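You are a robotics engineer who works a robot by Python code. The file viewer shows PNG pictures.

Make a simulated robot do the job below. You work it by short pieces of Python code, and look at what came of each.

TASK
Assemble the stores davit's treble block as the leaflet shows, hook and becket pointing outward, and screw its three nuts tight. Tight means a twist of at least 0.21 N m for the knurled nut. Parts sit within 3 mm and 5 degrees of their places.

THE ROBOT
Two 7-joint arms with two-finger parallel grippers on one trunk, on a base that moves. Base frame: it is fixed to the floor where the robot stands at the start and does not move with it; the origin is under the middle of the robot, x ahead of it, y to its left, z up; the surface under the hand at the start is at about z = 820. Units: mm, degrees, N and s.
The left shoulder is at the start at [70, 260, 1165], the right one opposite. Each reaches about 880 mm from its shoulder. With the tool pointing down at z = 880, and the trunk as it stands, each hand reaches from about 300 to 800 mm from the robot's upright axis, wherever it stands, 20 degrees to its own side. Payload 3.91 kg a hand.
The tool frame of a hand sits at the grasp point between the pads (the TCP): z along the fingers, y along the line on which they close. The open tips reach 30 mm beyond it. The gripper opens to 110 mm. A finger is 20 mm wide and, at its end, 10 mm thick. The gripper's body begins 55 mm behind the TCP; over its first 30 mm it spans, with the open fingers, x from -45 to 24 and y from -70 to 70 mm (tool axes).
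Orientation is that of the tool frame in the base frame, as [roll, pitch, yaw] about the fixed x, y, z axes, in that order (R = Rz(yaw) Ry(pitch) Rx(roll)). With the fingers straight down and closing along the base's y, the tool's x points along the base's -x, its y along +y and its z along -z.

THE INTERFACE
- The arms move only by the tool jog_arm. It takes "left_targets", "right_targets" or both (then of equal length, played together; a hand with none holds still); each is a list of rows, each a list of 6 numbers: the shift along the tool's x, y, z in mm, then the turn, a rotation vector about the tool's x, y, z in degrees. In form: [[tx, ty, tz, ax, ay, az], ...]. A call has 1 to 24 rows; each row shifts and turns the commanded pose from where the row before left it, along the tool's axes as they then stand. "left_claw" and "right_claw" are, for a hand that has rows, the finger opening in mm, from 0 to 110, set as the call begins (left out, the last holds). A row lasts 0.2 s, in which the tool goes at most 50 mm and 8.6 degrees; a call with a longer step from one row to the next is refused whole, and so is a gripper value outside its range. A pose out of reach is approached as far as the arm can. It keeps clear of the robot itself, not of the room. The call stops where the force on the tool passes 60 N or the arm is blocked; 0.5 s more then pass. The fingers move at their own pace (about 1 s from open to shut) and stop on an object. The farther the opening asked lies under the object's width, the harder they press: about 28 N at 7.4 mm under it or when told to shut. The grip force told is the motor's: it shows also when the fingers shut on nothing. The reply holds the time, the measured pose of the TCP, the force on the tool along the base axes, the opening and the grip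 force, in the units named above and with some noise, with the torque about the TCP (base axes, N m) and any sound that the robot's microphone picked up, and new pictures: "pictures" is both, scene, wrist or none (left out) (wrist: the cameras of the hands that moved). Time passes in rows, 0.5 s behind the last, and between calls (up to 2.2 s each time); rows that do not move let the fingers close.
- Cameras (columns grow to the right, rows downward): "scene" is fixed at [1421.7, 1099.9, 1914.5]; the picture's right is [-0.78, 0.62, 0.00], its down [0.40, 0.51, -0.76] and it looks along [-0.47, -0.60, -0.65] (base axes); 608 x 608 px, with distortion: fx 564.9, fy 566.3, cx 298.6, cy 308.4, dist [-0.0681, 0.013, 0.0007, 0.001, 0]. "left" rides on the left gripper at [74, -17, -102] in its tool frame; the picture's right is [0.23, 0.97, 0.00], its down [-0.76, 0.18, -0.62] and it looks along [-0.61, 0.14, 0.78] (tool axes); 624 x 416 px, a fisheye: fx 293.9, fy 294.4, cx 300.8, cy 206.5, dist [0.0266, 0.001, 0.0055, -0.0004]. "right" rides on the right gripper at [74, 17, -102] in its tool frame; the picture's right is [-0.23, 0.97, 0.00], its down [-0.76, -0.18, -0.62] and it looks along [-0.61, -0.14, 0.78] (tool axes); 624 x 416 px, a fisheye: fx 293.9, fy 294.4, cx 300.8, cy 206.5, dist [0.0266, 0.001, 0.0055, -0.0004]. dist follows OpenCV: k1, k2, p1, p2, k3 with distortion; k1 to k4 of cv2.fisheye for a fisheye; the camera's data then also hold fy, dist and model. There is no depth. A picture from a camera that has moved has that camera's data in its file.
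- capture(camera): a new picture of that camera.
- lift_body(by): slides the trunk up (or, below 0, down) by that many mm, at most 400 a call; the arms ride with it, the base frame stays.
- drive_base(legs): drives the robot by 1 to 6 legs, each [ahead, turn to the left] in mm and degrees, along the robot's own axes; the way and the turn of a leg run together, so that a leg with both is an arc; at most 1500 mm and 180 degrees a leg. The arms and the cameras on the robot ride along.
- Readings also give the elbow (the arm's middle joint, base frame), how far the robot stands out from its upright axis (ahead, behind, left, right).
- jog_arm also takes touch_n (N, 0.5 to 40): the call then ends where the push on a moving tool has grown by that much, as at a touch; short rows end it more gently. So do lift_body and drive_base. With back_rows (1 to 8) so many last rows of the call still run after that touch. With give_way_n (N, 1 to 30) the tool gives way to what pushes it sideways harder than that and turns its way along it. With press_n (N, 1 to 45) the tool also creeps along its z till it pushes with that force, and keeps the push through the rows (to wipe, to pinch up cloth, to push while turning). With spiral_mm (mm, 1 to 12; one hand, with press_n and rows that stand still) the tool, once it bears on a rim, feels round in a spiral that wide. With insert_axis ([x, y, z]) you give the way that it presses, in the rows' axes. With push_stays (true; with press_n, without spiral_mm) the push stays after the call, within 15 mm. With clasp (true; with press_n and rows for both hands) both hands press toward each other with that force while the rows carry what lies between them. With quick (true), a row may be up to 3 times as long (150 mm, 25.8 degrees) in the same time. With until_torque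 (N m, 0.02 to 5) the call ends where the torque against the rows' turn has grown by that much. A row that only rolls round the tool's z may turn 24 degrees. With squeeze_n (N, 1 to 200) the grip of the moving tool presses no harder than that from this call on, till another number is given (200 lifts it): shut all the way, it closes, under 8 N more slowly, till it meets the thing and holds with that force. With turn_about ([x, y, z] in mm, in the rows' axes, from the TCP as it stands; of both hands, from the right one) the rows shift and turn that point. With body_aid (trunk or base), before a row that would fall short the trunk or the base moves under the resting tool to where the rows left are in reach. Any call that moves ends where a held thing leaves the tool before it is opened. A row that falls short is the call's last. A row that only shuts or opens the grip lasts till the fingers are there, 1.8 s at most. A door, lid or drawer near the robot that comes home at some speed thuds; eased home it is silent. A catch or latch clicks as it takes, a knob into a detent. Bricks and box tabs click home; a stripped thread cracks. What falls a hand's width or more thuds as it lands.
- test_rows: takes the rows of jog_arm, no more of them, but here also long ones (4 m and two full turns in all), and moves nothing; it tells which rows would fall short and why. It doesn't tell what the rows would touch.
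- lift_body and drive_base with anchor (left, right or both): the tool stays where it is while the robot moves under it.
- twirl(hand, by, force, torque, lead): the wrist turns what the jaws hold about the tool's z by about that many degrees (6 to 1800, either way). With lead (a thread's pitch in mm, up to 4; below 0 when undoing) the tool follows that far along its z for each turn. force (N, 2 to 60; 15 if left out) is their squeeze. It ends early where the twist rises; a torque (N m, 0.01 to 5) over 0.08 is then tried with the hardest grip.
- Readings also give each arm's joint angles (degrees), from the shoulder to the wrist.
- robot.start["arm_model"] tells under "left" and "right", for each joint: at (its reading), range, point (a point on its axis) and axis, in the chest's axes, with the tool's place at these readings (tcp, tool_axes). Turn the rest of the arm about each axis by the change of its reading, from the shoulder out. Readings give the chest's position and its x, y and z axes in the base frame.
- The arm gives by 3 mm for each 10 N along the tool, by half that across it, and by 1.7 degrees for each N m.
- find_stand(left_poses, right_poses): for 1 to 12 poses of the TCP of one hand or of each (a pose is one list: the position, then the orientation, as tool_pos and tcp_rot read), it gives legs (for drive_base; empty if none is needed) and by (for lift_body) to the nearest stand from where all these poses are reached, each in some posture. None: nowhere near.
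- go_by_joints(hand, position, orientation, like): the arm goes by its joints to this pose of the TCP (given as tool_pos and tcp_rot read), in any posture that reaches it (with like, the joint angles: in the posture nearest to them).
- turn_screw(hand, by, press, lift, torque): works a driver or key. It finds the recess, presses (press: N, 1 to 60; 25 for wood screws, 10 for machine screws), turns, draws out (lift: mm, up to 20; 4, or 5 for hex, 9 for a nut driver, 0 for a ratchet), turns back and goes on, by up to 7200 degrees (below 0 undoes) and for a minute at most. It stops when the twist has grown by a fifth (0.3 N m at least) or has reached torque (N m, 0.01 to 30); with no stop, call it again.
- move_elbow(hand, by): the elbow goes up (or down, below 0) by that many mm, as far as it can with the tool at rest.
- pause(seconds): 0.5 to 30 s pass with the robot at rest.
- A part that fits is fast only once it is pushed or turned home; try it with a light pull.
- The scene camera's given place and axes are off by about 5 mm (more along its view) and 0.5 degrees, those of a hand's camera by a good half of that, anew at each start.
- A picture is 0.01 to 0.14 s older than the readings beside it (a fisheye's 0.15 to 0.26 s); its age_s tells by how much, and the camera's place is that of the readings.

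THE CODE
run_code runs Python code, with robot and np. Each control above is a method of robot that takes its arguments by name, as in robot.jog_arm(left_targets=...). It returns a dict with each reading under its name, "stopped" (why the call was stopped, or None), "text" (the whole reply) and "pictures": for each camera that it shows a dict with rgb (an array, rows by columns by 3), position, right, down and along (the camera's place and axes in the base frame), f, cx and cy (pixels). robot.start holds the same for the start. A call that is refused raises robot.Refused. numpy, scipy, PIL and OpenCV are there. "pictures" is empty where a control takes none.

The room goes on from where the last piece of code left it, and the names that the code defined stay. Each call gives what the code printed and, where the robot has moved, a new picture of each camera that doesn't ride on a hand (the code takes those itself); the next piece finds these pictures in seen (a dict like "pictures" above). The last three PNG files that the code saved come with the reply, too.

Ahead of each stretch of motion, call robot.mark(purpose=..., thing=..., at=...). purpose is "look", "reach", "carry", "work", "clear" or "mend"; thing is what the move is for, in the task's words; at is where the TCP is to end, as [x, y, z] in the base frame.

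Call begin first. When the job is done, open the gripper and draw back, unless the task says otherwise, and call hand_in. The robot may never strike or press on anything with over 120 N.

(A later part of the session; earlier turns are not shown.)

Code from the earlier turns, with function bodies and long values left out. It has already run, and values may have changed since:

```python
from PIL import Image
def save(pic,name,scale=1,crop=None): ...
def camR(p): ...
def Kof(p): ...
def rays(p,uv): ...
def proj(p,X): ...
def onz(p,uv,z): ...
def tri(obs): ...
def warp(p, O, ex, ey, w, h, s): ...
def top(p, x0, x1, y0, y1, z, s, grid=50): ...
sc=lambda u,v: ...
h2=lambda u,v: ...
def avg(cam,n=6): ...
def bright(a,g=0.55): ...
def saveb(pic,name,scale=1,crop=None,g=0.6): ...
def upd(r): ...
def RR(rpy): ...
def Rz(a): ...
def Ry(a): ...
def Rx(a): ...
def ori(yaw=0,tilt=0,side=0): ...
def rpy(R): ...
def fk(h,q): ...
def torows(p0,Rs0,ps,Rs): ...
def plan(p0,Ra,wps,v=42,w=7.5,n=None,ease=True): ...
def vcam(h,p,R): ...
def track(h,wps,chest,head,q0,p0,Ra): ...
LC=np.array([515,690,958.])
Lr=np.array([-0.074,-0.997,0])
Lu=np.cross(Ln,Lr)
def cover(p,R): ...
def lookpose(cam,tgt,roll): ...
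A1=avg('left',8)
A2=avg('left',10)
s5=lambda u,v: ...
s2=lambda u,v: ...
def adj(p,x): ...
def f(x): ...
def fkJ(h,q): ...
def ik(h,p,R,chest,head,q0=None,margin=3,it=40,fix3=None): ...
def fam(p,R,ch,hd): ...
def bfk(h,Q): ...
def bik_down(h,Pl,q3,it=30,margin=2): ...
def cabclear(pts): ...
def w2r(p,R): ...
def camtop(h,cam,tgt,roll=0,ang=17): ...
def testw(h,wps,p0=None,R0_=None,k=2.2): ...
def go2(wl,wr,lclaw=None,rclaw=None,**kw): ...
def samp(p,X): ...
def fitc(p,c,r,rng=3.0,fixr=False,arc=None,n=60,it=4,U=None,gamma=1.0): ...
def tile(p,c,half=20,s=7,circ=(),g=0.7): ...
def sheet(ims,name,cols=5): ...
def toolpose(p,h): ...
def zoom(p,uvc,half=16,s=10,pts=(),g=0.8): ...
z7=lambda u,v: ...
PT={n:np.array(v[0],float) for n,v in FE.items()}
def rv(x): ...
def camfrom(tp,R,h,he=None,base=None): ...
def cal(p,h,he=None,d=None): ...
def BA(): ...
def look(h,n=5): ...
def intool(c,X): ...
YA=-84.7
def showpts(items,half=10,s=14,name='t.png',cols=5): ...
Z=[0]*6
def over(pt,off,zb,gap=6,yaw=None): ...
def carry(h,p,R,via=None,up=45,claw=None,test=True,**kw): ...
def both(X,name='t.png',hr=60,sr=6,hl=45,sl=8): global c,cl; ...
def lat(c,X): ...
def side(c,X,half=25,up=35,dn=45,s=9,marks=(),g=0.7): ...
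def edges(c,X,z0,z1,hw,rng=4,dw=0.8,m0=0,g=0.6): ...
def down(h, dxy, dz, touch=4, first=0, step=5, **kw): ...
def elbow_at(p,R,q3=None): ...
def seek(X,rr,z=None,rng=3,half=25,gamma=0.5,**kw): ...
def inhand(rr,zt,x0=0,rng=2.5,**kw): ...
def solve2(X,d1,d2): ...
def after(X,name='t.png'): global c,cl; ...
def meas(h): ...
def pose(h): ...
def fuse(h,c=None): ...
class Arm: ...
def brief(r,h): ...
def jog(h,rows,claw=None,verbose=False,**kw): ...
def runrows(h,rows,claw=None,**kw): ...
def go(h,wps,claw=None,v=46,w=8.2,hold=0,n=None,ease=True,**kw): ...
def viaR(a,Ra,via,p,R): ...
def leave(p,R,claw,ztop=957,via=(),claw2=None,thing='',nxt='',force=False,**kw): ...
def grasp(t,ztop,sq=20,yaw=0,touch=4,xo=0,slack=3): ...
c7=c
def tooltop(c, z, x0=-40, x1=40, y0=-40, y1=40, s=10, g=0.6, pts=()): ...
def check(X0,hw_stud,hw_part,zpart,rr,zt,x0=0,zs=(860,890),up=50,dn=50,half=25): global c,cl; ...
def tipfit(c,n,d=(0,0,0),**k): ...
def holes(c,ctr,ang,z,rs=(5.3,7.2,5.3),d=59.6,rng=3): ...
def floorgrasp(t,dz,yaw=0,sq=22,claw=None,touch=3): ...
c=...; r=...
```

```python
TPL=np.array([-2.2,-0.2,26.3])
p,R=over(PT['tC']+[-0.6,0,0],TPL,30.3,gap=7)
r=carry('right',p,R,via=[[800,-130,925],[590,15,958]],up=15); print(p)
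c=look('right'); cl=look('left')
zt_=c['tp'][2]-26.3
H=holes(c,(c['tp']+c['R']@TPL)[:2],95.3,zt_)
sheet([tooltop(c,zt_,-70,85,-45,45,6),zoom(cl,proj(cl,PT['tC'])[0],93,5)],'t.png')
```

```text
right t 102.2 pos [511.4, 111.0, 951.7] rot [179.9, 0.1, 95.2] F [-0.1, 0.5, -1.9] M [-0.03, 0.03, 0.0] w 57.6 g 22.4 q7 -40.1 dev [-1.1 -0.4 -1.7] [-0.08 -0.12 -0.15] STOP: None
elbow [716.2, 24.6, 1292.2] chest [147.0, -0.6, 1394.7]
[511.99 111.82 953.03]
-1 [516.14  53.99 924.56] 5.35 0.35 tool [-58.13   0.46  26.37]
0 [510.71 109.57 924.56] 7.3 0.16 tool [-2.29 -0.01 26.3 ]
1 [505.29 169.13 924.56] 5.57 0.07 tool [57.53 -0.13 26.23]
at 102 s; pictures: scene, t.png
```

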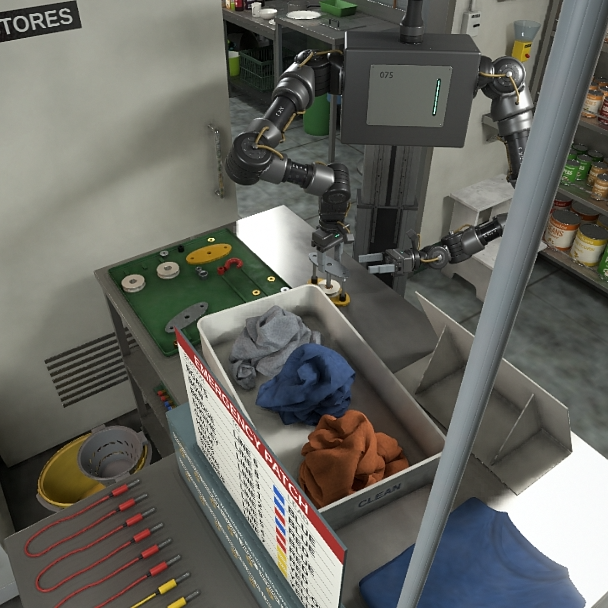

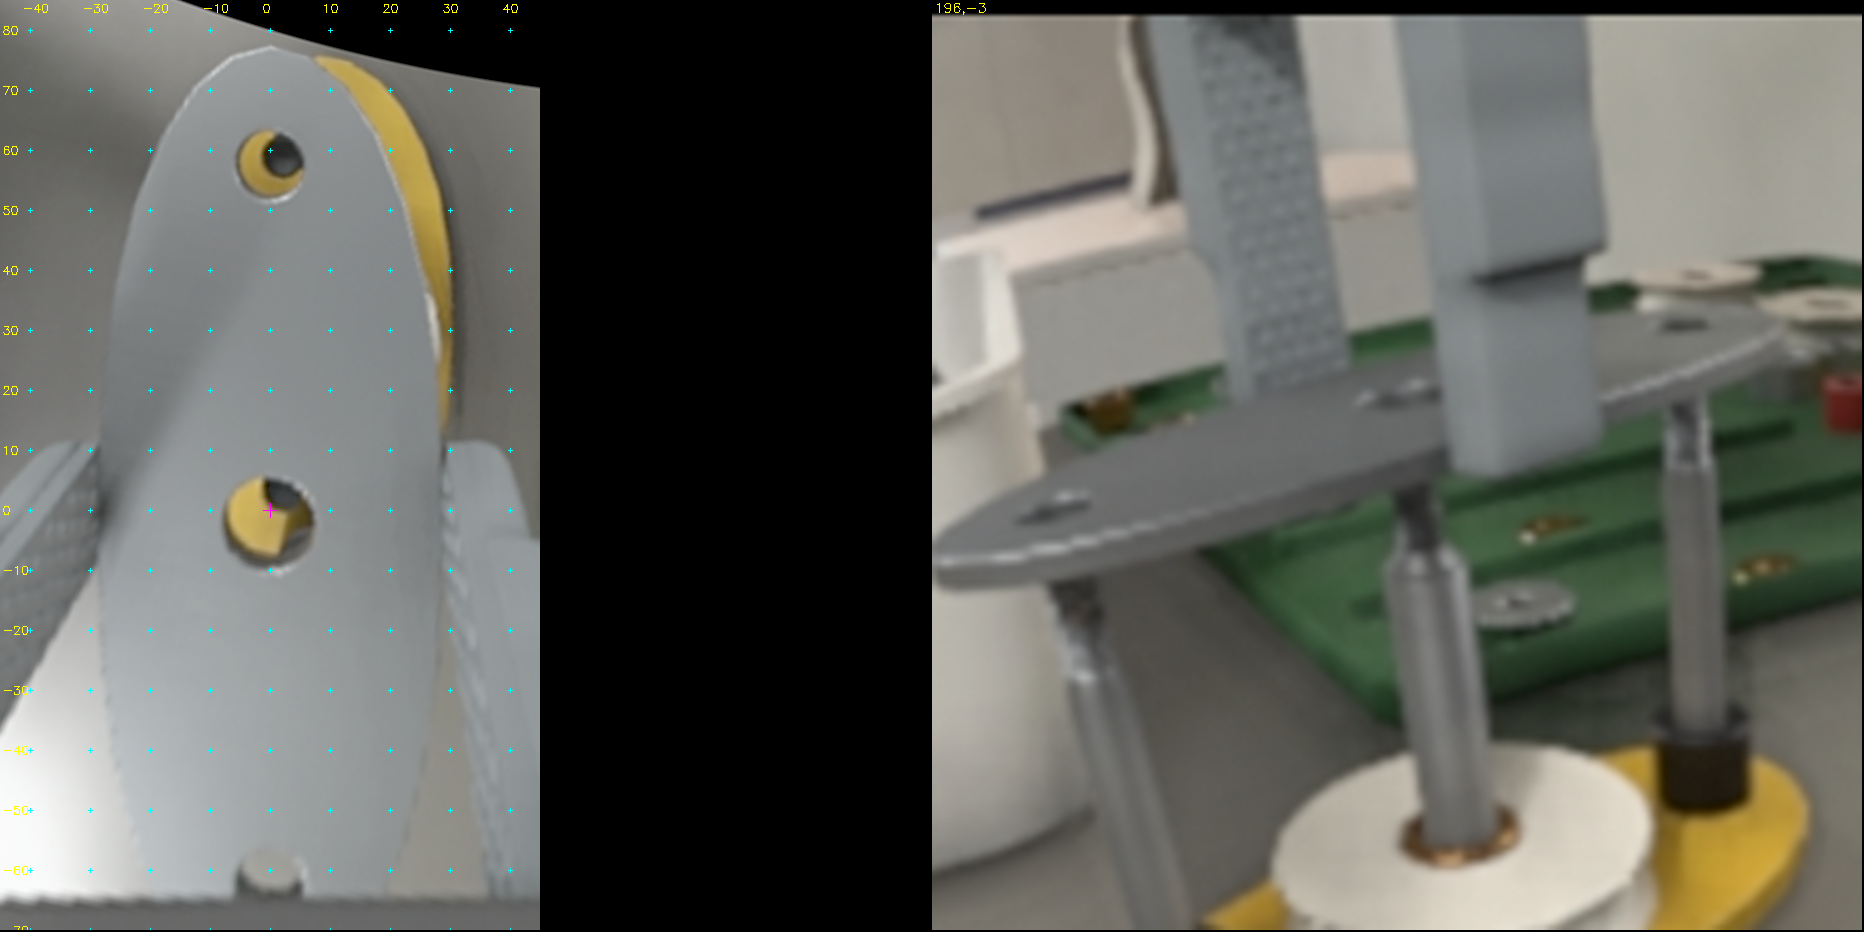

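```python
def tips2(c,ztip,guessL,guessC,arcL=(170,330),arcC=(185,290)):
    out=[]
    for g,arc in ((guessL,arcL),(guessC,arcC)):
        X=c['tp']+c['R']@np.array([g[0],g[1],c['tp'][2]-ztip]); X[2]=ztip
        a,r_,e=fitc(c,X,3.9,rng=1.5,fixr=True,arc=arc); out.append(a); print('tip',a,intool(c,a),round(e,2))
    return out
a=tips2(c,915.2,(58.5,1.45),(-1.2,1.35))
sheet([tile(c,x,10,16,[(x,3.9)]) for x in a],'t0.png')
dv=(intool(c,a[0])-[57.53,-0.15,0]); print(dv)
if abs(dv[0]-1)<0.8 and abs(dv[1]-1.5)<0.8:
    w_=c['R']@np.array([(dv[0]+1)/2,(dv[1]+1.5)/2,0])
    r=down('right',w_[:2],79.5,touch=3,first=1.5)
    after(PT['bC']+[0,0,20])
```

```text
tip [506.35 169.71 915.2 ] [58.02  0.96 35.59] 0.04
tip [511.76 110.4  915.2 ] [-1.54  1.09 35.66] 0.04
[ 0.49  1.11 35.59]
right t 104.5 pos [511.6, 112.3, 918.7] rot [179.9, 0.2, 95.2] F [0.1, 0.5, -2.3] M [0.0, 0.03, 0.02] w 57.6 g 22.0 q7 -46.6 dev [-0.9 -0.2 45.9] [-0.17 -0.06 -0.11] STOP: stopped in row 9 (right hand): the force on the tool changed by as much as was asked; the
at 105 s; pictures: scene, t0.png, t.png
```

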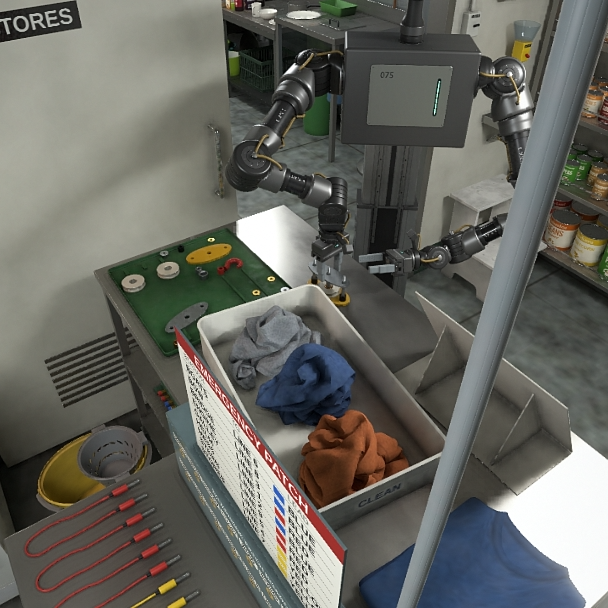

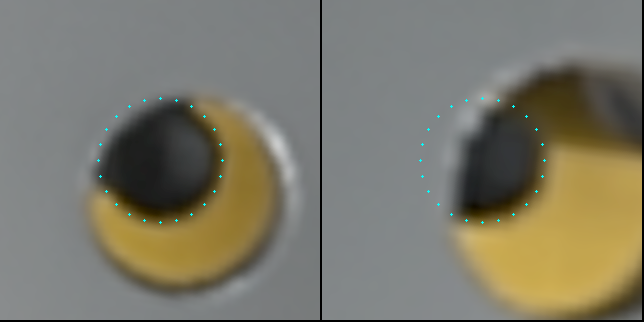

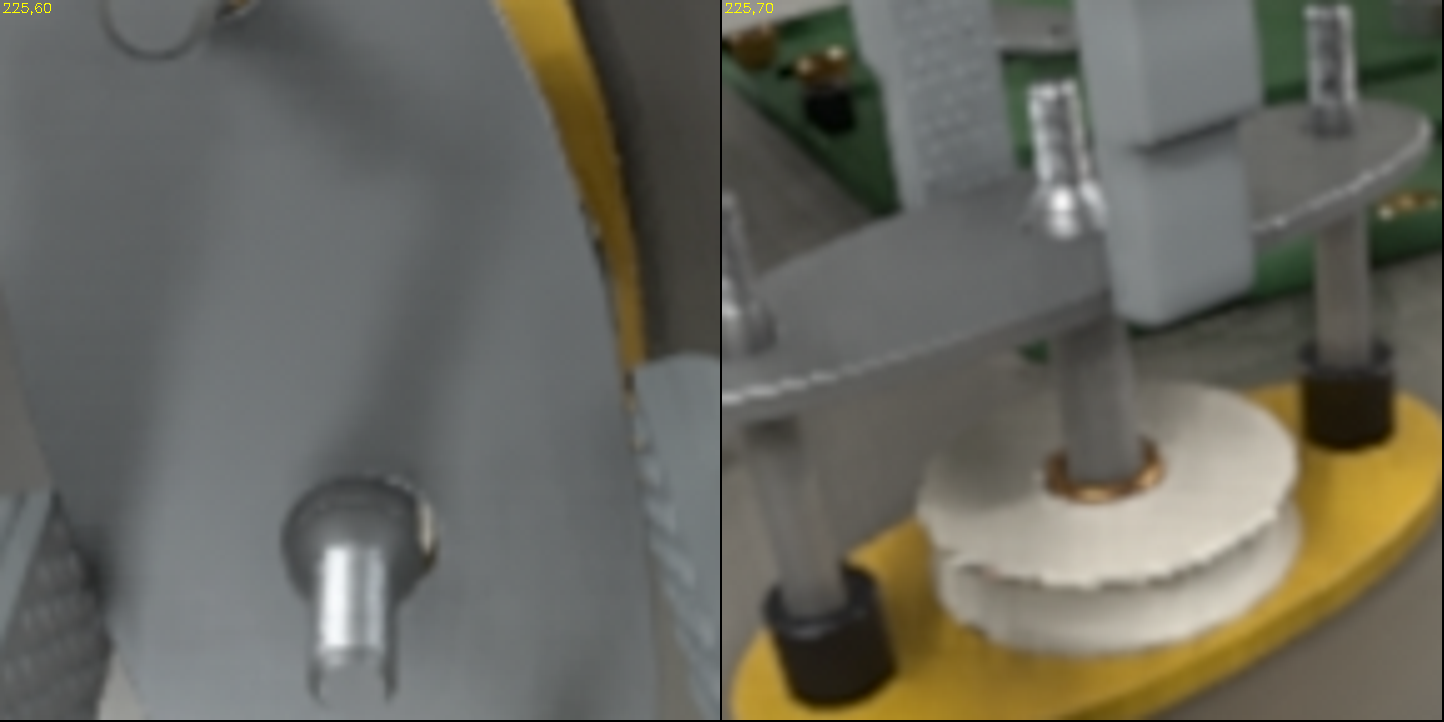

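```python
zt_=c['tp'][2]-26.3
sheet([tooltop(c,zt_,-70,85,-45,45,6)],'t0.png')
p_,R_=pose('right')
r=down('right',(R_@[0,-0.2,0])[:2],46,touch=4)
after(PT['bC']+[0,0,20])
```

```text
right t 107.4 pos [512.6, 111.3, 875.6] rot [180.0, 0.2, 95.2] F [-1.8, -0.1, -3.4] M [0.01, 0.07, 0.05] w 57.6 g 21.8 q7 -54.8 dev [ 1.3 -1.3  3.1] [-0.09  0.02 -0.12] STOP: stopped in row 11 (right hand): the force on the tool changed by as much as was asked; the
at 107 s; pictures: scene, t0.png, t.png
```

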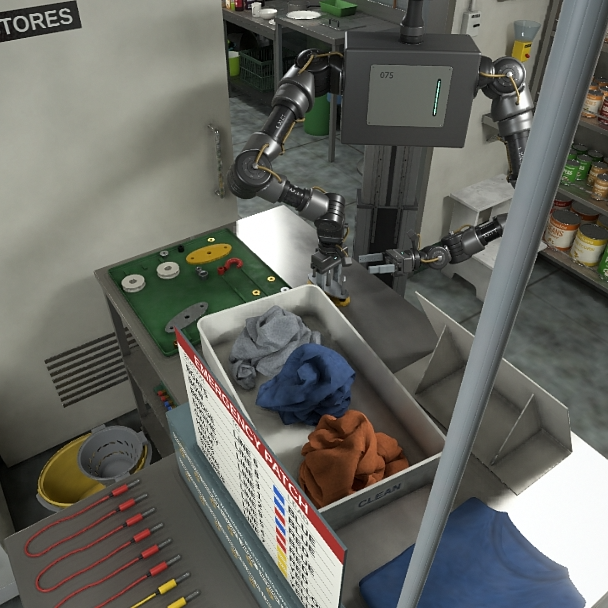

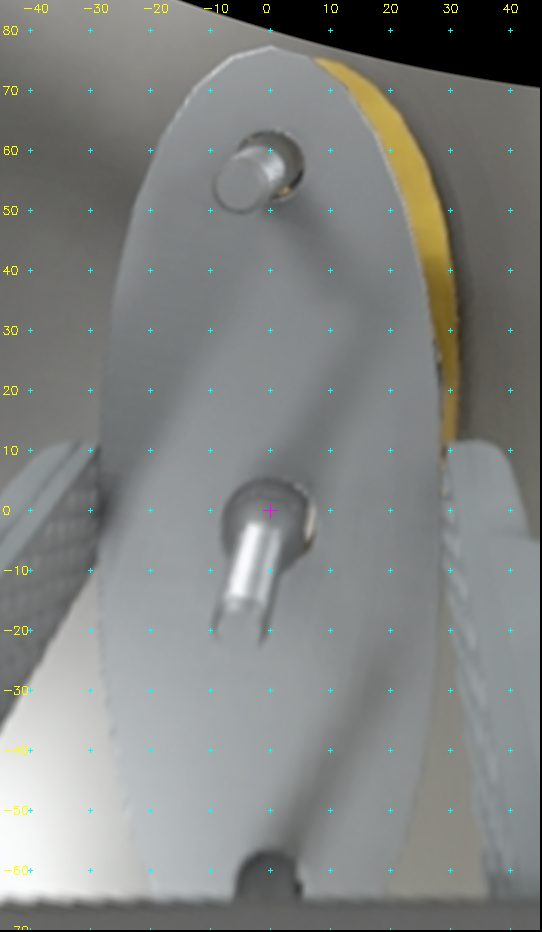

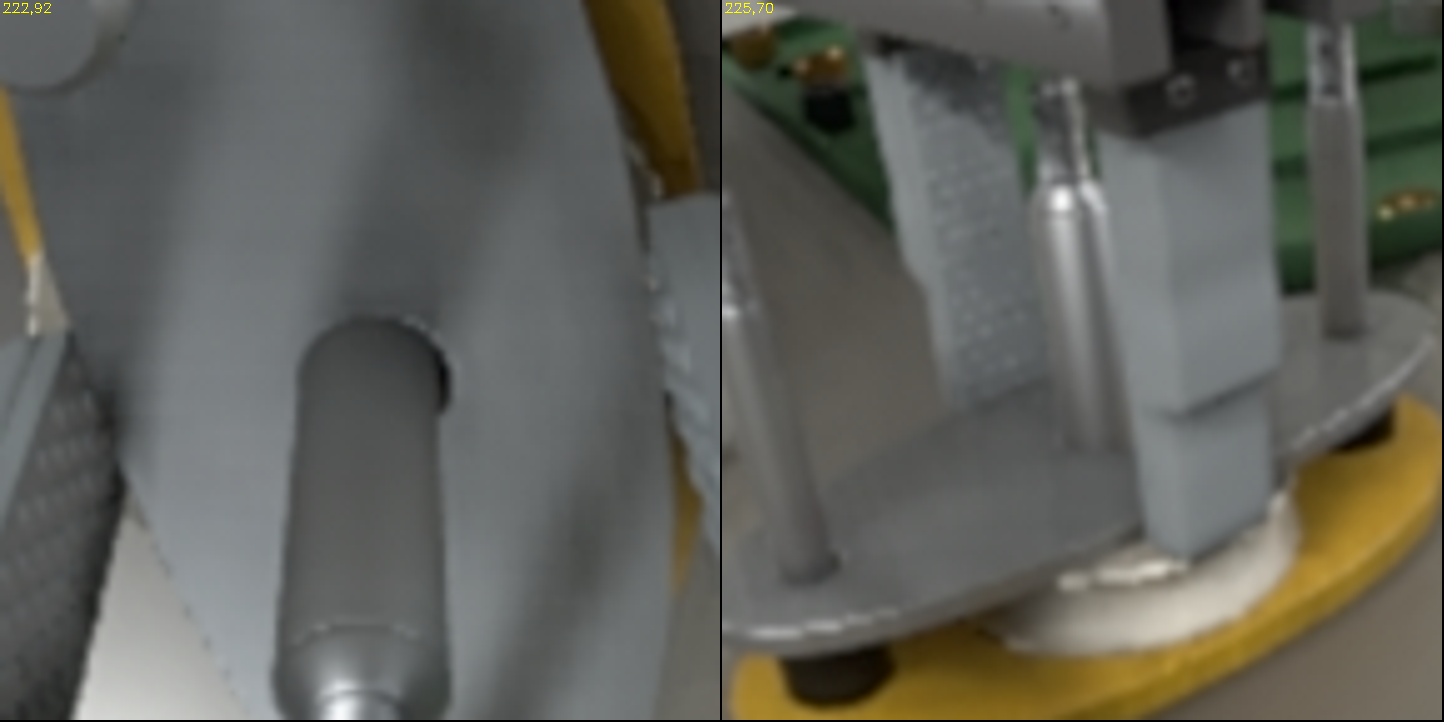

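```python
be,rb,e=fitc(c7,(768.5,-219,841),10.3,rng=3,gamma=0.6); bg,rg_,e=fitc(c7,(770,-189,841),8.6,rng=3,gamma=0.6); print(be,rb,bg,rg_)
r=leave([767,-219.5,882],ori(-92.5),74,via=[[590,20,957],[730,-175,920]],claw2=38,thing='partition plate on the spacers',nxt='becket')
if r:
    c=look('right'); cl=look('left'); print(c['tp'])
    cc,r_=seek([767,-219.5,841],5.3); c2_,r2=seek([768.5,-188,841],9)
    sheet([tooltop(c,841,-30,60,-35,35,8,pts=[intool(c,cc),intool(c,c2_)]),zoom(cl,proj(cl,PT['bC']+[0,0,30])[0],100,4)],'t.png')
```

```text
[ 769.57 -219.91  841.  ] 10.521979262505457 [ 770.49 -189.42  841.  ] 8.28495519698689
every row is in reach (array([  61.,   83., -117.,   94.,  -34.,   -7., -121.]), np.float64(0.0), array([ 698., -331., 1343.]), 187)
right t 111.9 pos [767.4, -217.6, 879.4] rot [179.7, 0.0, 87.6] F [0.3, 0.0, 0.7] M [0.03, -0.01, -0.05] w 37.7 g 0.0 q7 -120.9 dev [-0.   2.2 -2.9] [ 0.05 -0.27  0.11] STOP: None
elbow [700.1, -326.8, 1340.2] chest [145.2, 0.1, 1397.3]
[ 766.59 -217.02  878.76]
found [ 768.55 -219.01  841.  ] r 5.33 e 0.14 tool [-1.99  1.89 37.77]
found [ 769.8 -188.2  841. ] r 8.29 e 0.12 tool [28.84  1.86 37.84]
at 112 s; pictures: scene, t.png
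```

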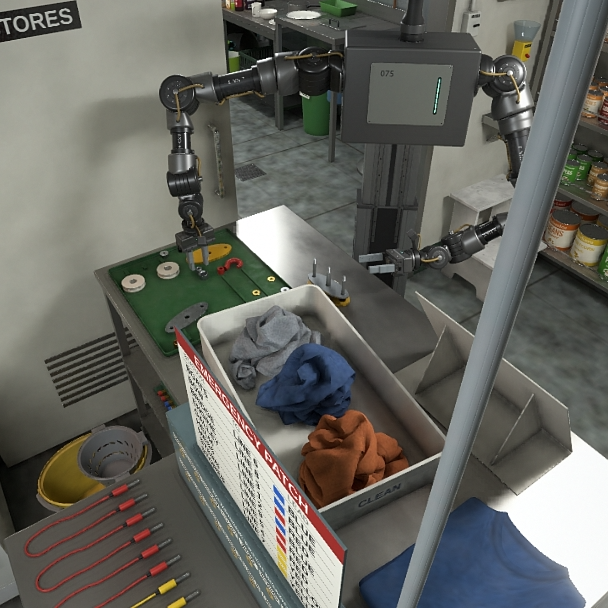

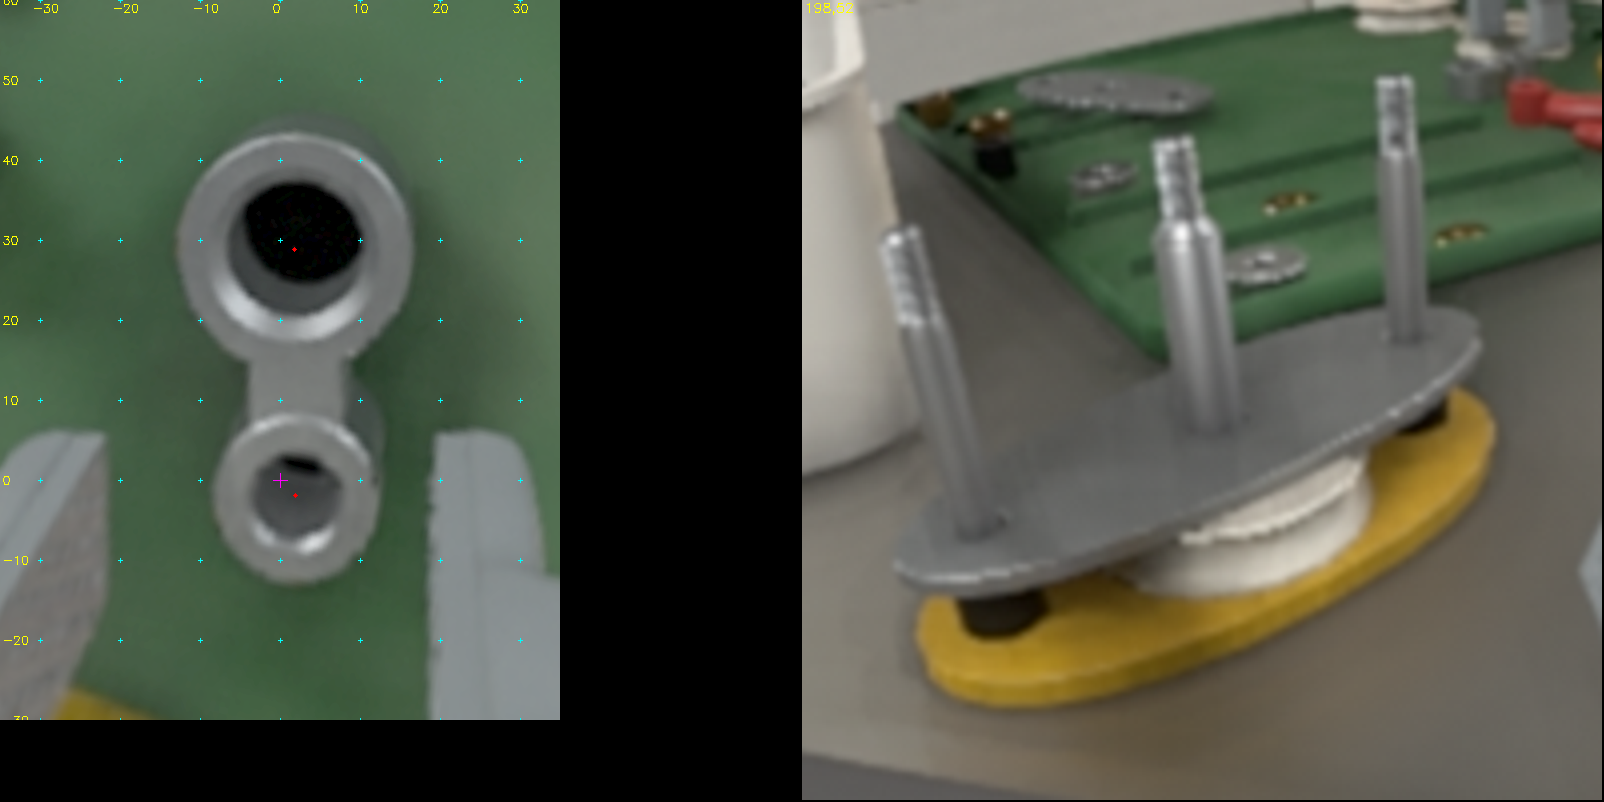

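```python
r=grasp(intool(c,cc),15.8,sq=24)
if r:
    c=look('right'); zt=(c['tp'][2]+meas('right')[0][2]+pose('right')[0][2])/3-841
    cc,r_,t=inhand(5.3,zt); cc2,r2,t2=inhand(8.3,zt,31); im0=tooltop(c,841,-25,55,-30,30,6,pts=[t,t2]); sheet([im0],'t0.png')
    dy=np.degrees(np.arctan2(t2[1]-t[1],t2[0]-t[0])); print('yaw in hand',dy)
    if 18<r['right_gripper_width']<22 and abs(t[1])<1.5:
        ZB=zt+16.9; p,R=over(PT['tL']+[-0.6,0,0],t,ZB,gap=8,yaw=YA+dy)
        robot.mark(purpose='carry',thing='becket onto the left stud',at=[506,169,881])
        r=carry('right',p,R,via=[[720,-160,925],[570,50,957]],up=30); print(p)
        c=look('right'); cl=look('left'); X0=PT['tL']
        cc,r_,t_=inhand(5.3,zt,t[0]); cc2,r2,t2_=inhand(8.3,zt,t2[0]); 
        ml=[edges(cl,X0,865,892,5)]; mr=[edges(c,X0,855,870,4.8)]; print(mr,ml,(c['tp']+c['R']@t-X0)@lat(c,X0)[0],c['tp']+c['R']@t)
        sheet([side(c,X0,30,up=45,dn=75,s=7,marks=mr),side(cl,X0,50,up=45,dn=50,marks=ml)],'t.png')
```

```text
right t 113.2 pos [769.4, -218.8, 860.9] rot [179.7, 0.0, 87.6] F [-0.3, -0.1, -0.5] M [0.0, 0.01, 0.01] w 37.7 g 0.2 q7 -120.9 dev [-0.2  1.4  2.2] [ 0.04 -0.29  0.05] STOP: None
right t 114.4 pos [769.2, -218.4, 860.4] rot [179.8, 0.0, 87.6] F [-0.3, 0.1, 1.2] M [-0.05, 0.08, 0.01] w 20.6 g 21.7 q7 -120.9 dev [-0.3  1.2  0.9] [ 0.05 -0.15  0.04] STOP: None
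in hand [-0.82 -0.14 19.36] r 5.38 e 0.16
in hand [30.51  0.08 19.36] r 8.43 e 0.07
yaw in hand 0.4027684234253851
right t 117.9 pos [507.3, 169.7, 960.8] rot [-179.8, 0.0, 95.8] F [0.9, -0.4, -0.9] M [-0.02, 0.0, -0.01] w 20.6 g 22.0 q7 -41.3 dev [ 0.6 -0.5  0. ] [-0.01  0.25  0.05] STOP: None
elbow [701.6, 66.9, 1306.6] chest [146.4, -0.5, 1385.0]
[506.51 169.84 960.23]
in hand [-1.39 -0.88 19.37] r 5.6 e 0.32
in hand [30.83  0.25 19.36] r 8.73 e 0.07
[(np.float64(0.75), np.float64(5.6), 855, 870)] [(np.float64(1.0), np.float64(4.9), 865, 892)] 0.17576097114505412 [506.74 168.15 940.39]
at 118 s; pictures: scene, t0.png, t.png
```

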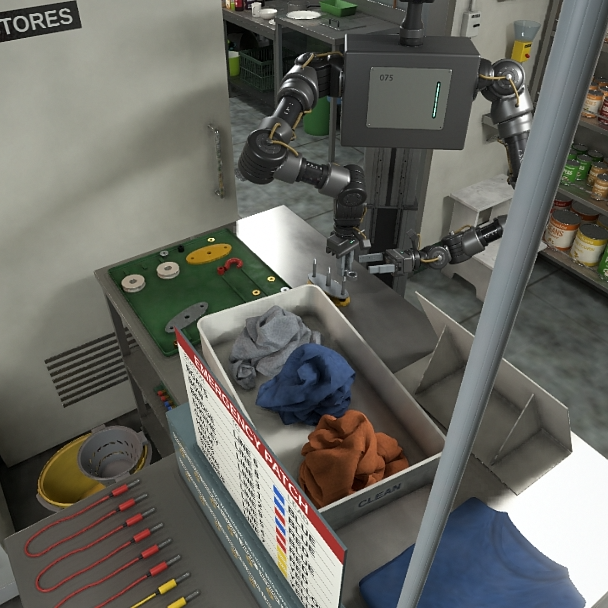

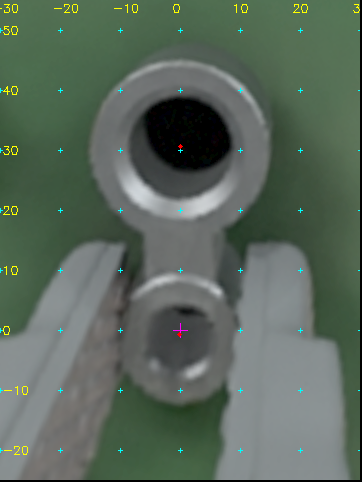

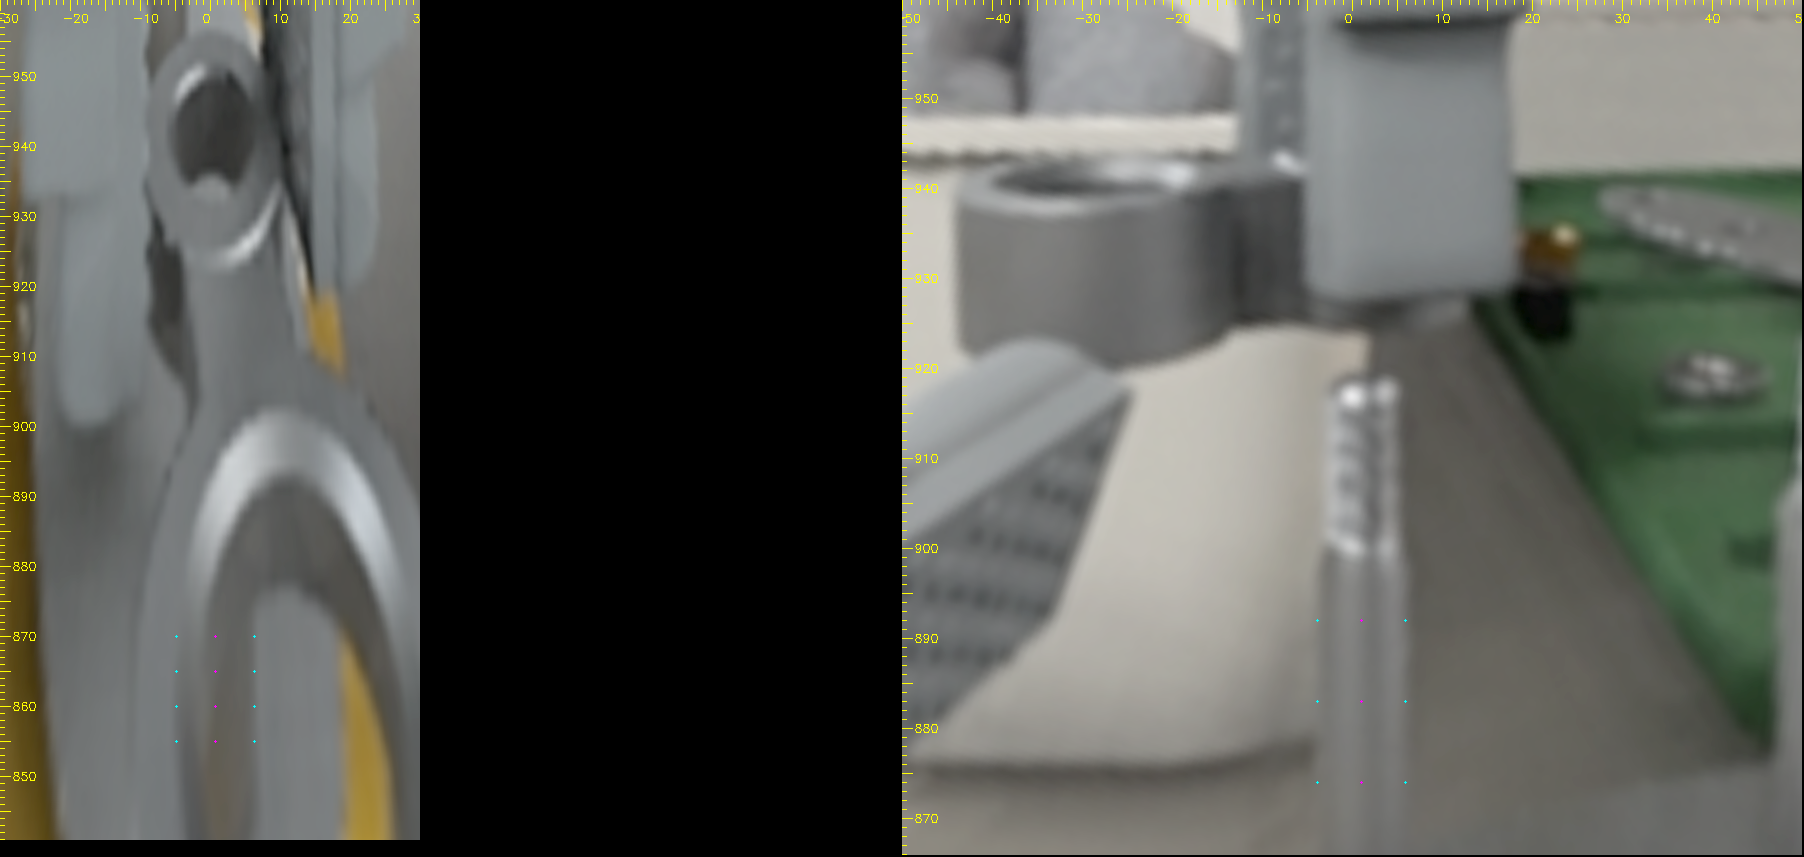

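```python
sheet([tooltop(c,849,-100,60,-50,50,6),tooltop(c,915.5,-70,40,-40,40,8)],'t.png'); print(intool(c,PT['tL']),intool(c,PT['tC']),t)
```

```text
[-0.    0.38 43.79] [-59.66   0.    44.  ] [-0.82 -0.14 19.36]
at 118 s; pictures: t.png
```

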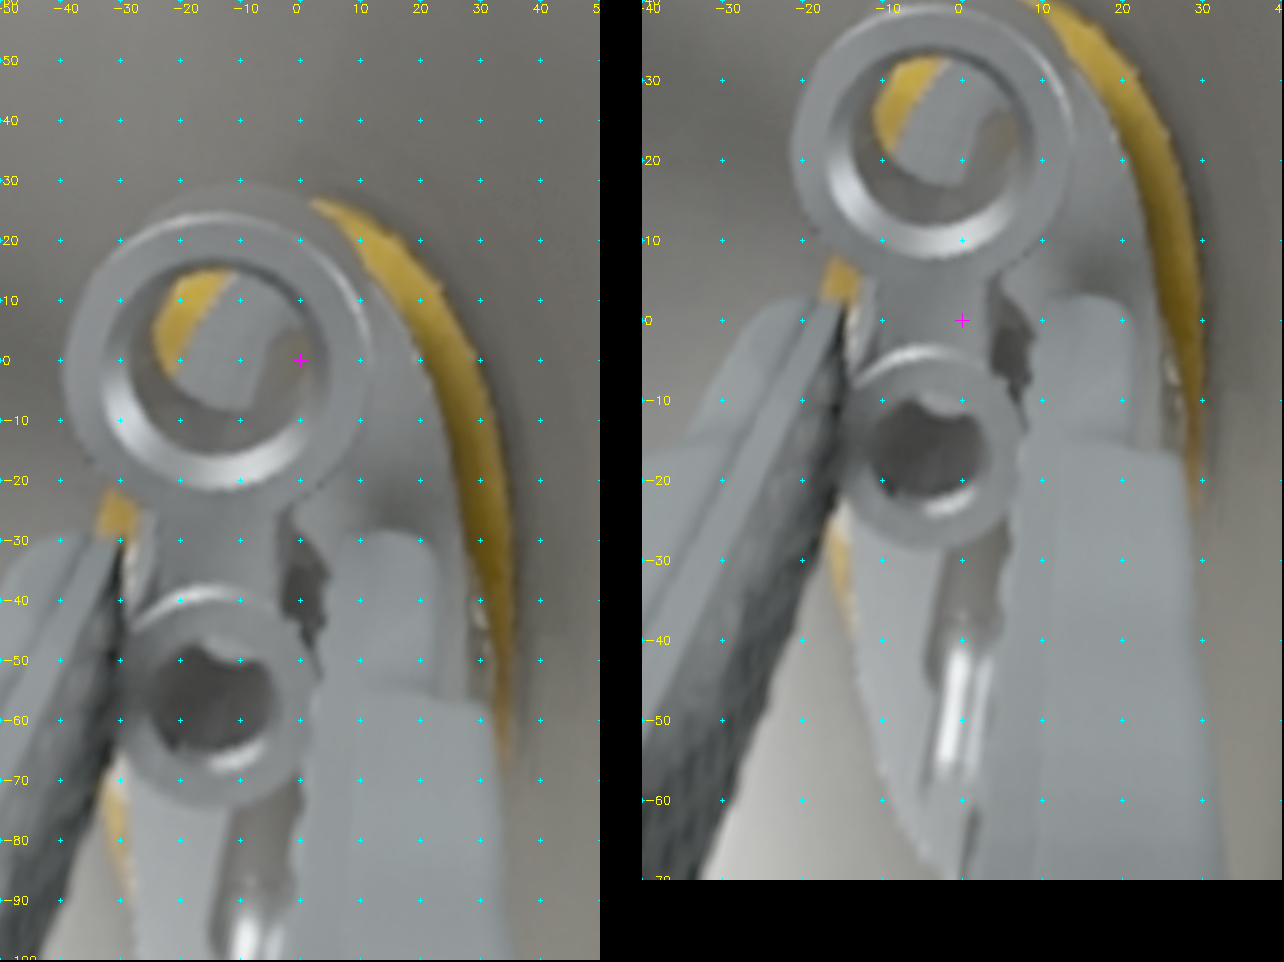

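```python
r=down('right',(-0.85,1.45),78,touch=4,first=2)
after(PT['bL']+[0,0,30])
```

```text
right t 122.0 pos [505.5, 170.3, 887.5] rot [-179.7, 0.0, 95.9] F [0.7, 0.0, -0.9] M [0.01, 0.0, 0.0] w 20.6 g 21.5 q7 -52.4 dev [ 0.1 -0.6  4.7] [-0.05  0.15  0.13] STOP: stopped in row 17 (right hand): the force on the tool changed by as much as was asked; the
at 122 s; pictures: scene, t.png
```

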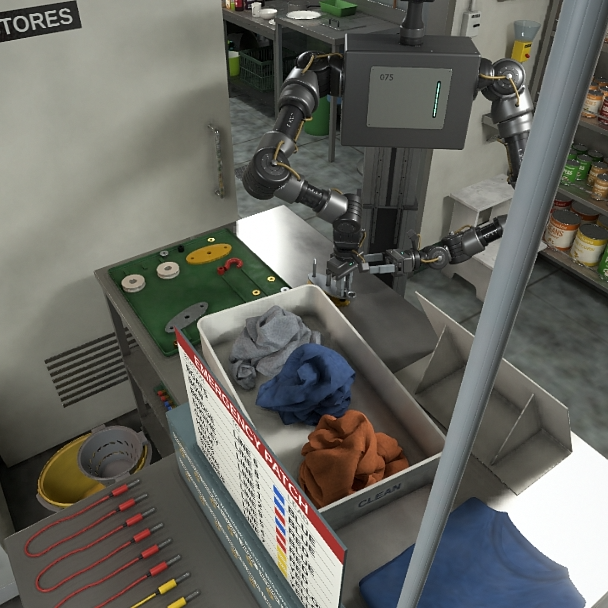

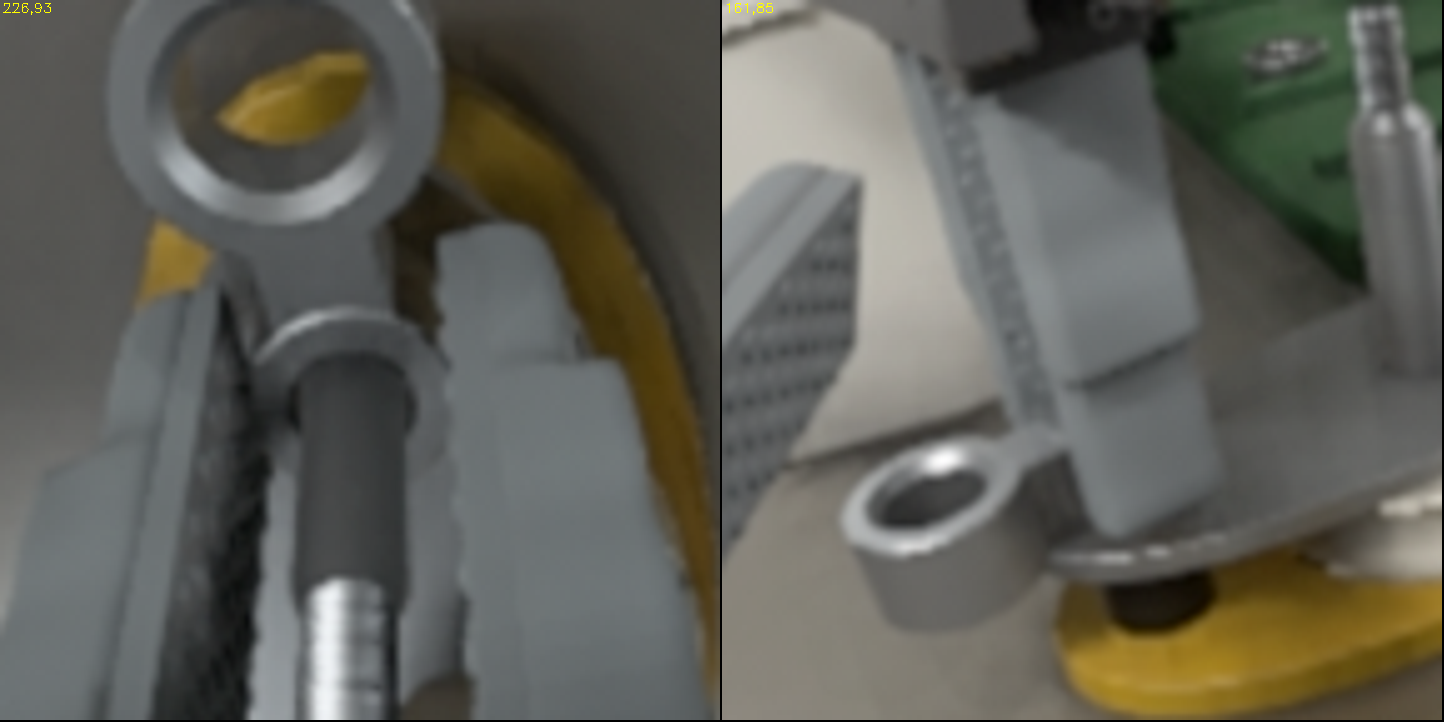

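```python
# leaflet top view, rectified and scaled by the nut spacing
def leafwarp(p,s=8): return warp(p,LC+75*Lr-75*Lu,Lr,-Lu,135,65,s)
Wl=leafwarp(A2); Wl1=leafwarp(A1)
Image.fromarray(np.vstack([Wl,Wl1])).save('t.png')
```

```text
at 122 s; pictures: t.png
```

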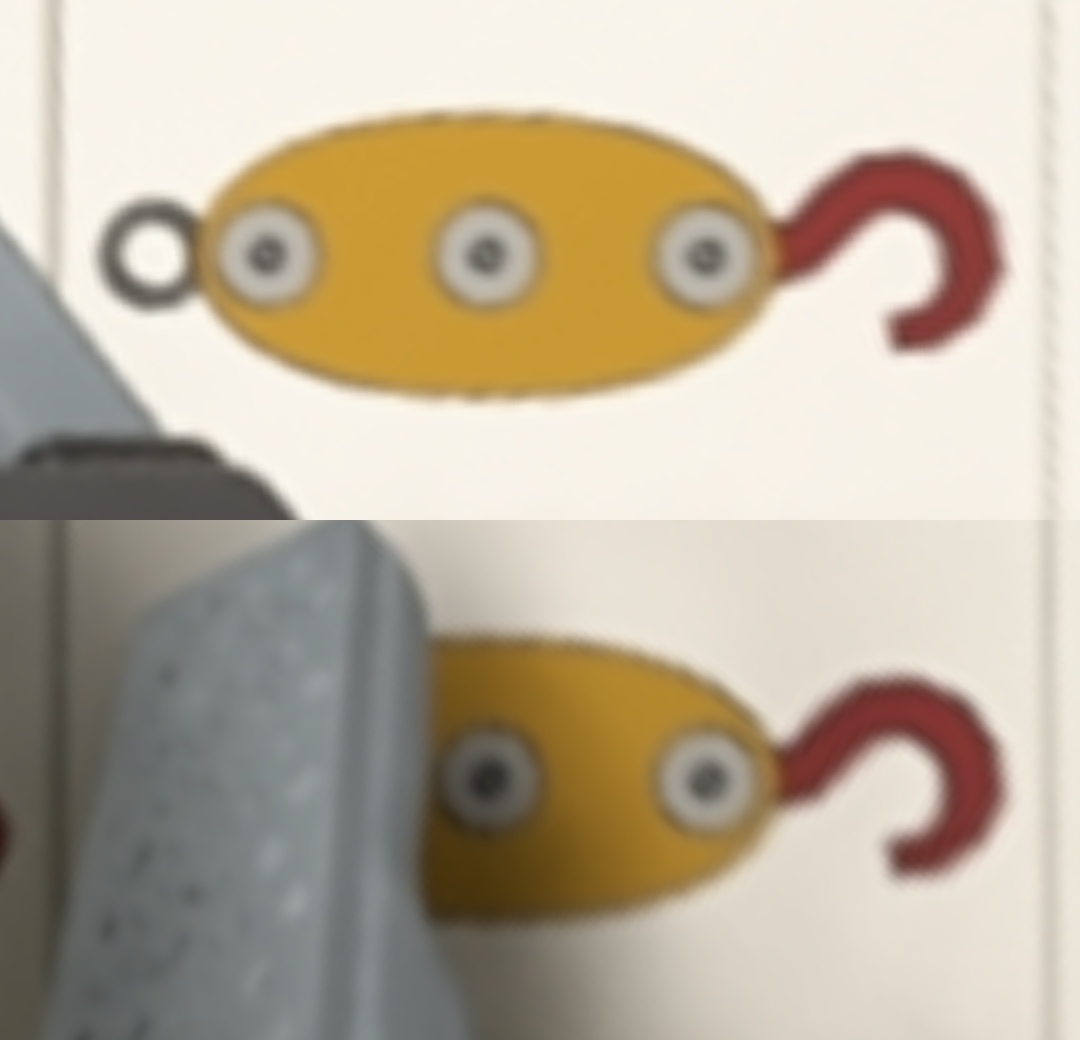

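```python
r=leave([713.5,-175,882],ori(-176.4),36,via=[[585,30,957],[690,-130,925]],claw2=48,thing='becket on the left stud',nxt='hook')
if r:
    c=look('right'); cl=look('left'); print(c['tp'])
    cc,r_=seek([714,-175,841],5.3)
    sheet([tooltop(c,832.5,-85,30,-45,45,7,pts=[intool(c,cc)]),zoom(cl,proj(cl,PT['bC']+[0,10,30])[0],115,3)],'t.png')
```

```text
every row is in reach (array([  61.,   81., -117.,  106.,  -36.,  -18.,  -28.]), np.float64(0.1), array([ 703., -321., 1334.]), 197)
right t 126.9 pos [714.5, -175.8, 880.5] rot [179.8, -0.1, 3.7] F [1.1, 0.5, 0.4] M [0.0, -0.02, 0.01] w 48.5 g 0.0 q7 -27.8 dev [ 0.5 -0.2 -1.2] [-0.26 -0.19 -0.02] STOP: None
elbow [706.8, -318.3, 1332.6] chest [145.6, 0.1, 1386.5]
[ 713.5  -174.57  881.17]
found [ 712.86 -174.73  841.  ] r 5.26 e 0.2 tool [-0.83 -0.12 40.17]
at 127 s; pictures: scene, t.png
```

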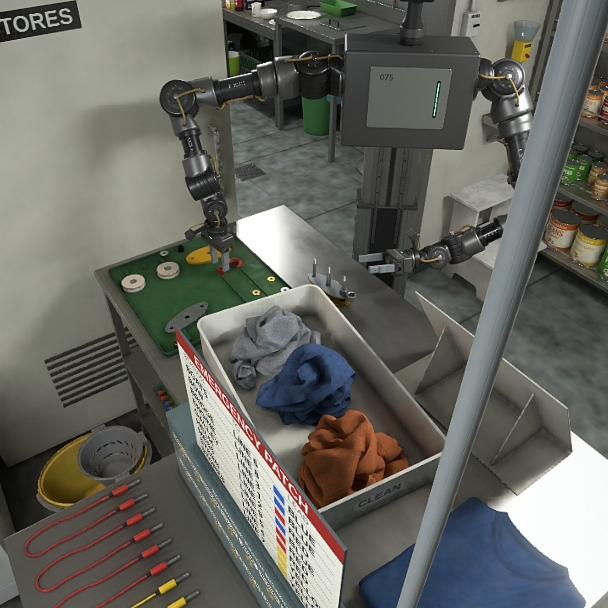

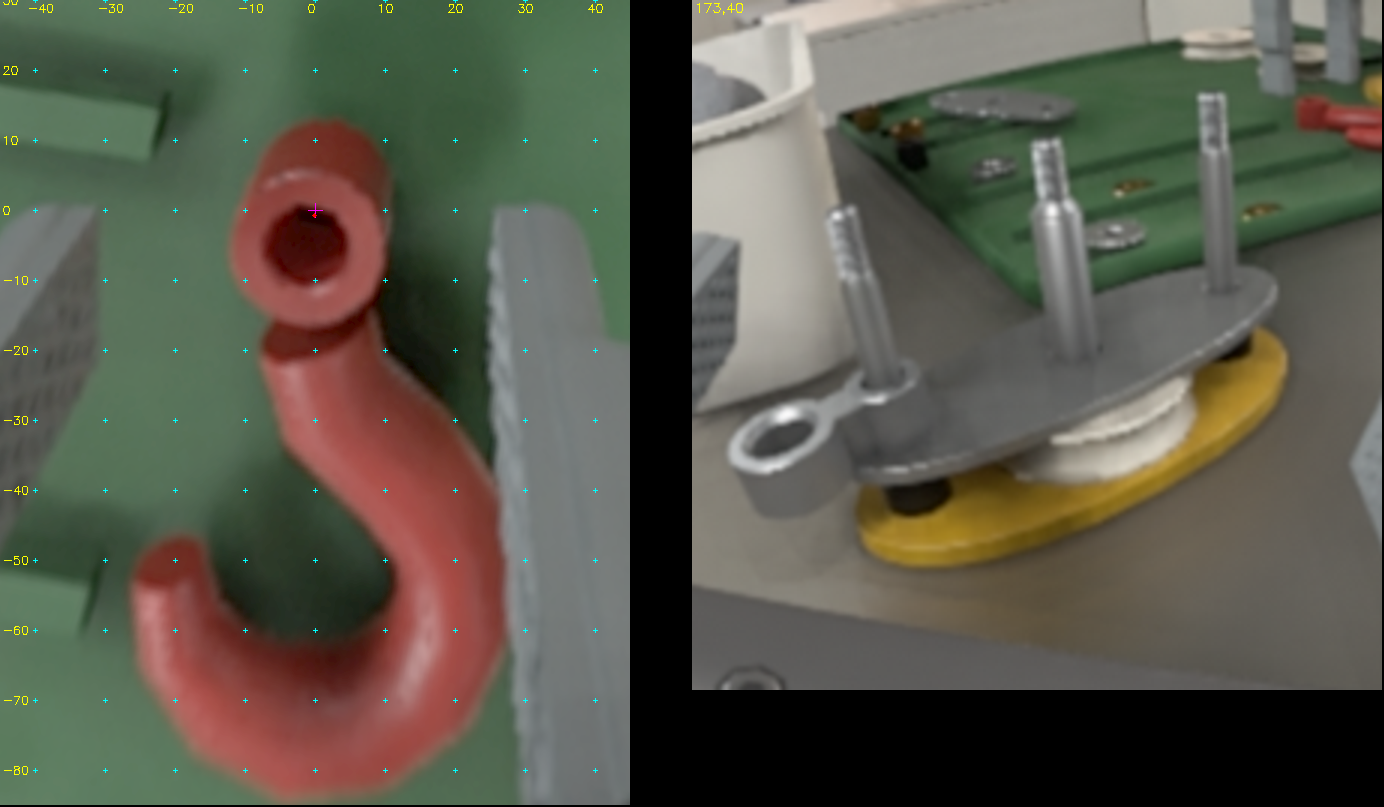

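```python
t=intool(c,cc); dz=t[2]-15.3
r=jog('right',[[t[0]-1.5,t[1]+0.5,4]]+[[0,0,(dz-4)/3]]*3,claw=27,touch_n=4)
print(pose('right')[0])
if pose('right')[0][2]<860:
    r=jog('right',[Z],claw=0,squeeze_n=200)
    c=look('right'); zt=(c['tp'][2]+meas('right')[0][2]+pose('right')[0][2])/3-841
    cc,r_,t=inhand(5.3,zt); im0=tooltop(c,c['tp'][2]-zt-8.5,-65,25,-40,40,7,pts=[t])
    robot.mark(purpose='carry',thing='hook onto the right stud',at=[517,50,883])
    r=jog('right',[[0,0,-2],[0,0,-5],[0,0,-8],[0,0,-8],Z])
    c=look('right'); cl=look('left'); cc,r_,t_=inhand(5.3,zt,t[0])
    sheet([im0,tooltop(c,c['tp'][2]-zt-8.5,-65,25,-40,40,7,pts=[t]),zoom(cl,proj(cl,cc+[-30,0,-15])[0],35,8)],'t.png')
```

```text
right t 128.4 pos [710.5, -174.5, 855.7] rot [179.8, -0.1, 3.6] F [-0.2, 0.8, -0.5] M [0.0, 0.05, 0.01] w 27.5 g 0.0 q7 -28.1 dev [-0.9  1.  -1.6] [-0.18 -0.11 -0.1 ] STOP: None
[ 711.04 -175.23  856.04]
right t 128.9 pos [710.3, -174.8, 855.1] rot [179.8, -0.1, 3.6] F [0.2, -0.4, 1.6] M [-0.01, 0.0, 0.07] w 20.7 g 28.2 q7 -28.2 dev [-0.6  0.6 -0.5] [-0.1  -0.05 -0.08] STOP: None
in hand [ 3.09 -0.06 14.7 ] r 5.25 e 0.12
right t 130.1 pos [710.7, -175.1, 879.6] rot [179.8, -0.4, 3.7] F [0.3, 0.0, -1.7] M [0.01, -0.1, -0.03] w 20.7 g 27.6 q7 -27.7 dev [-0.4  0.3  0.4] [-0.07 -0.32  0.  ] STOP: None
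in hand [ 3.14 -0.11 14.7 ] r 5.34 e 0.14
at 130 s; pictures: scene, t.png
```

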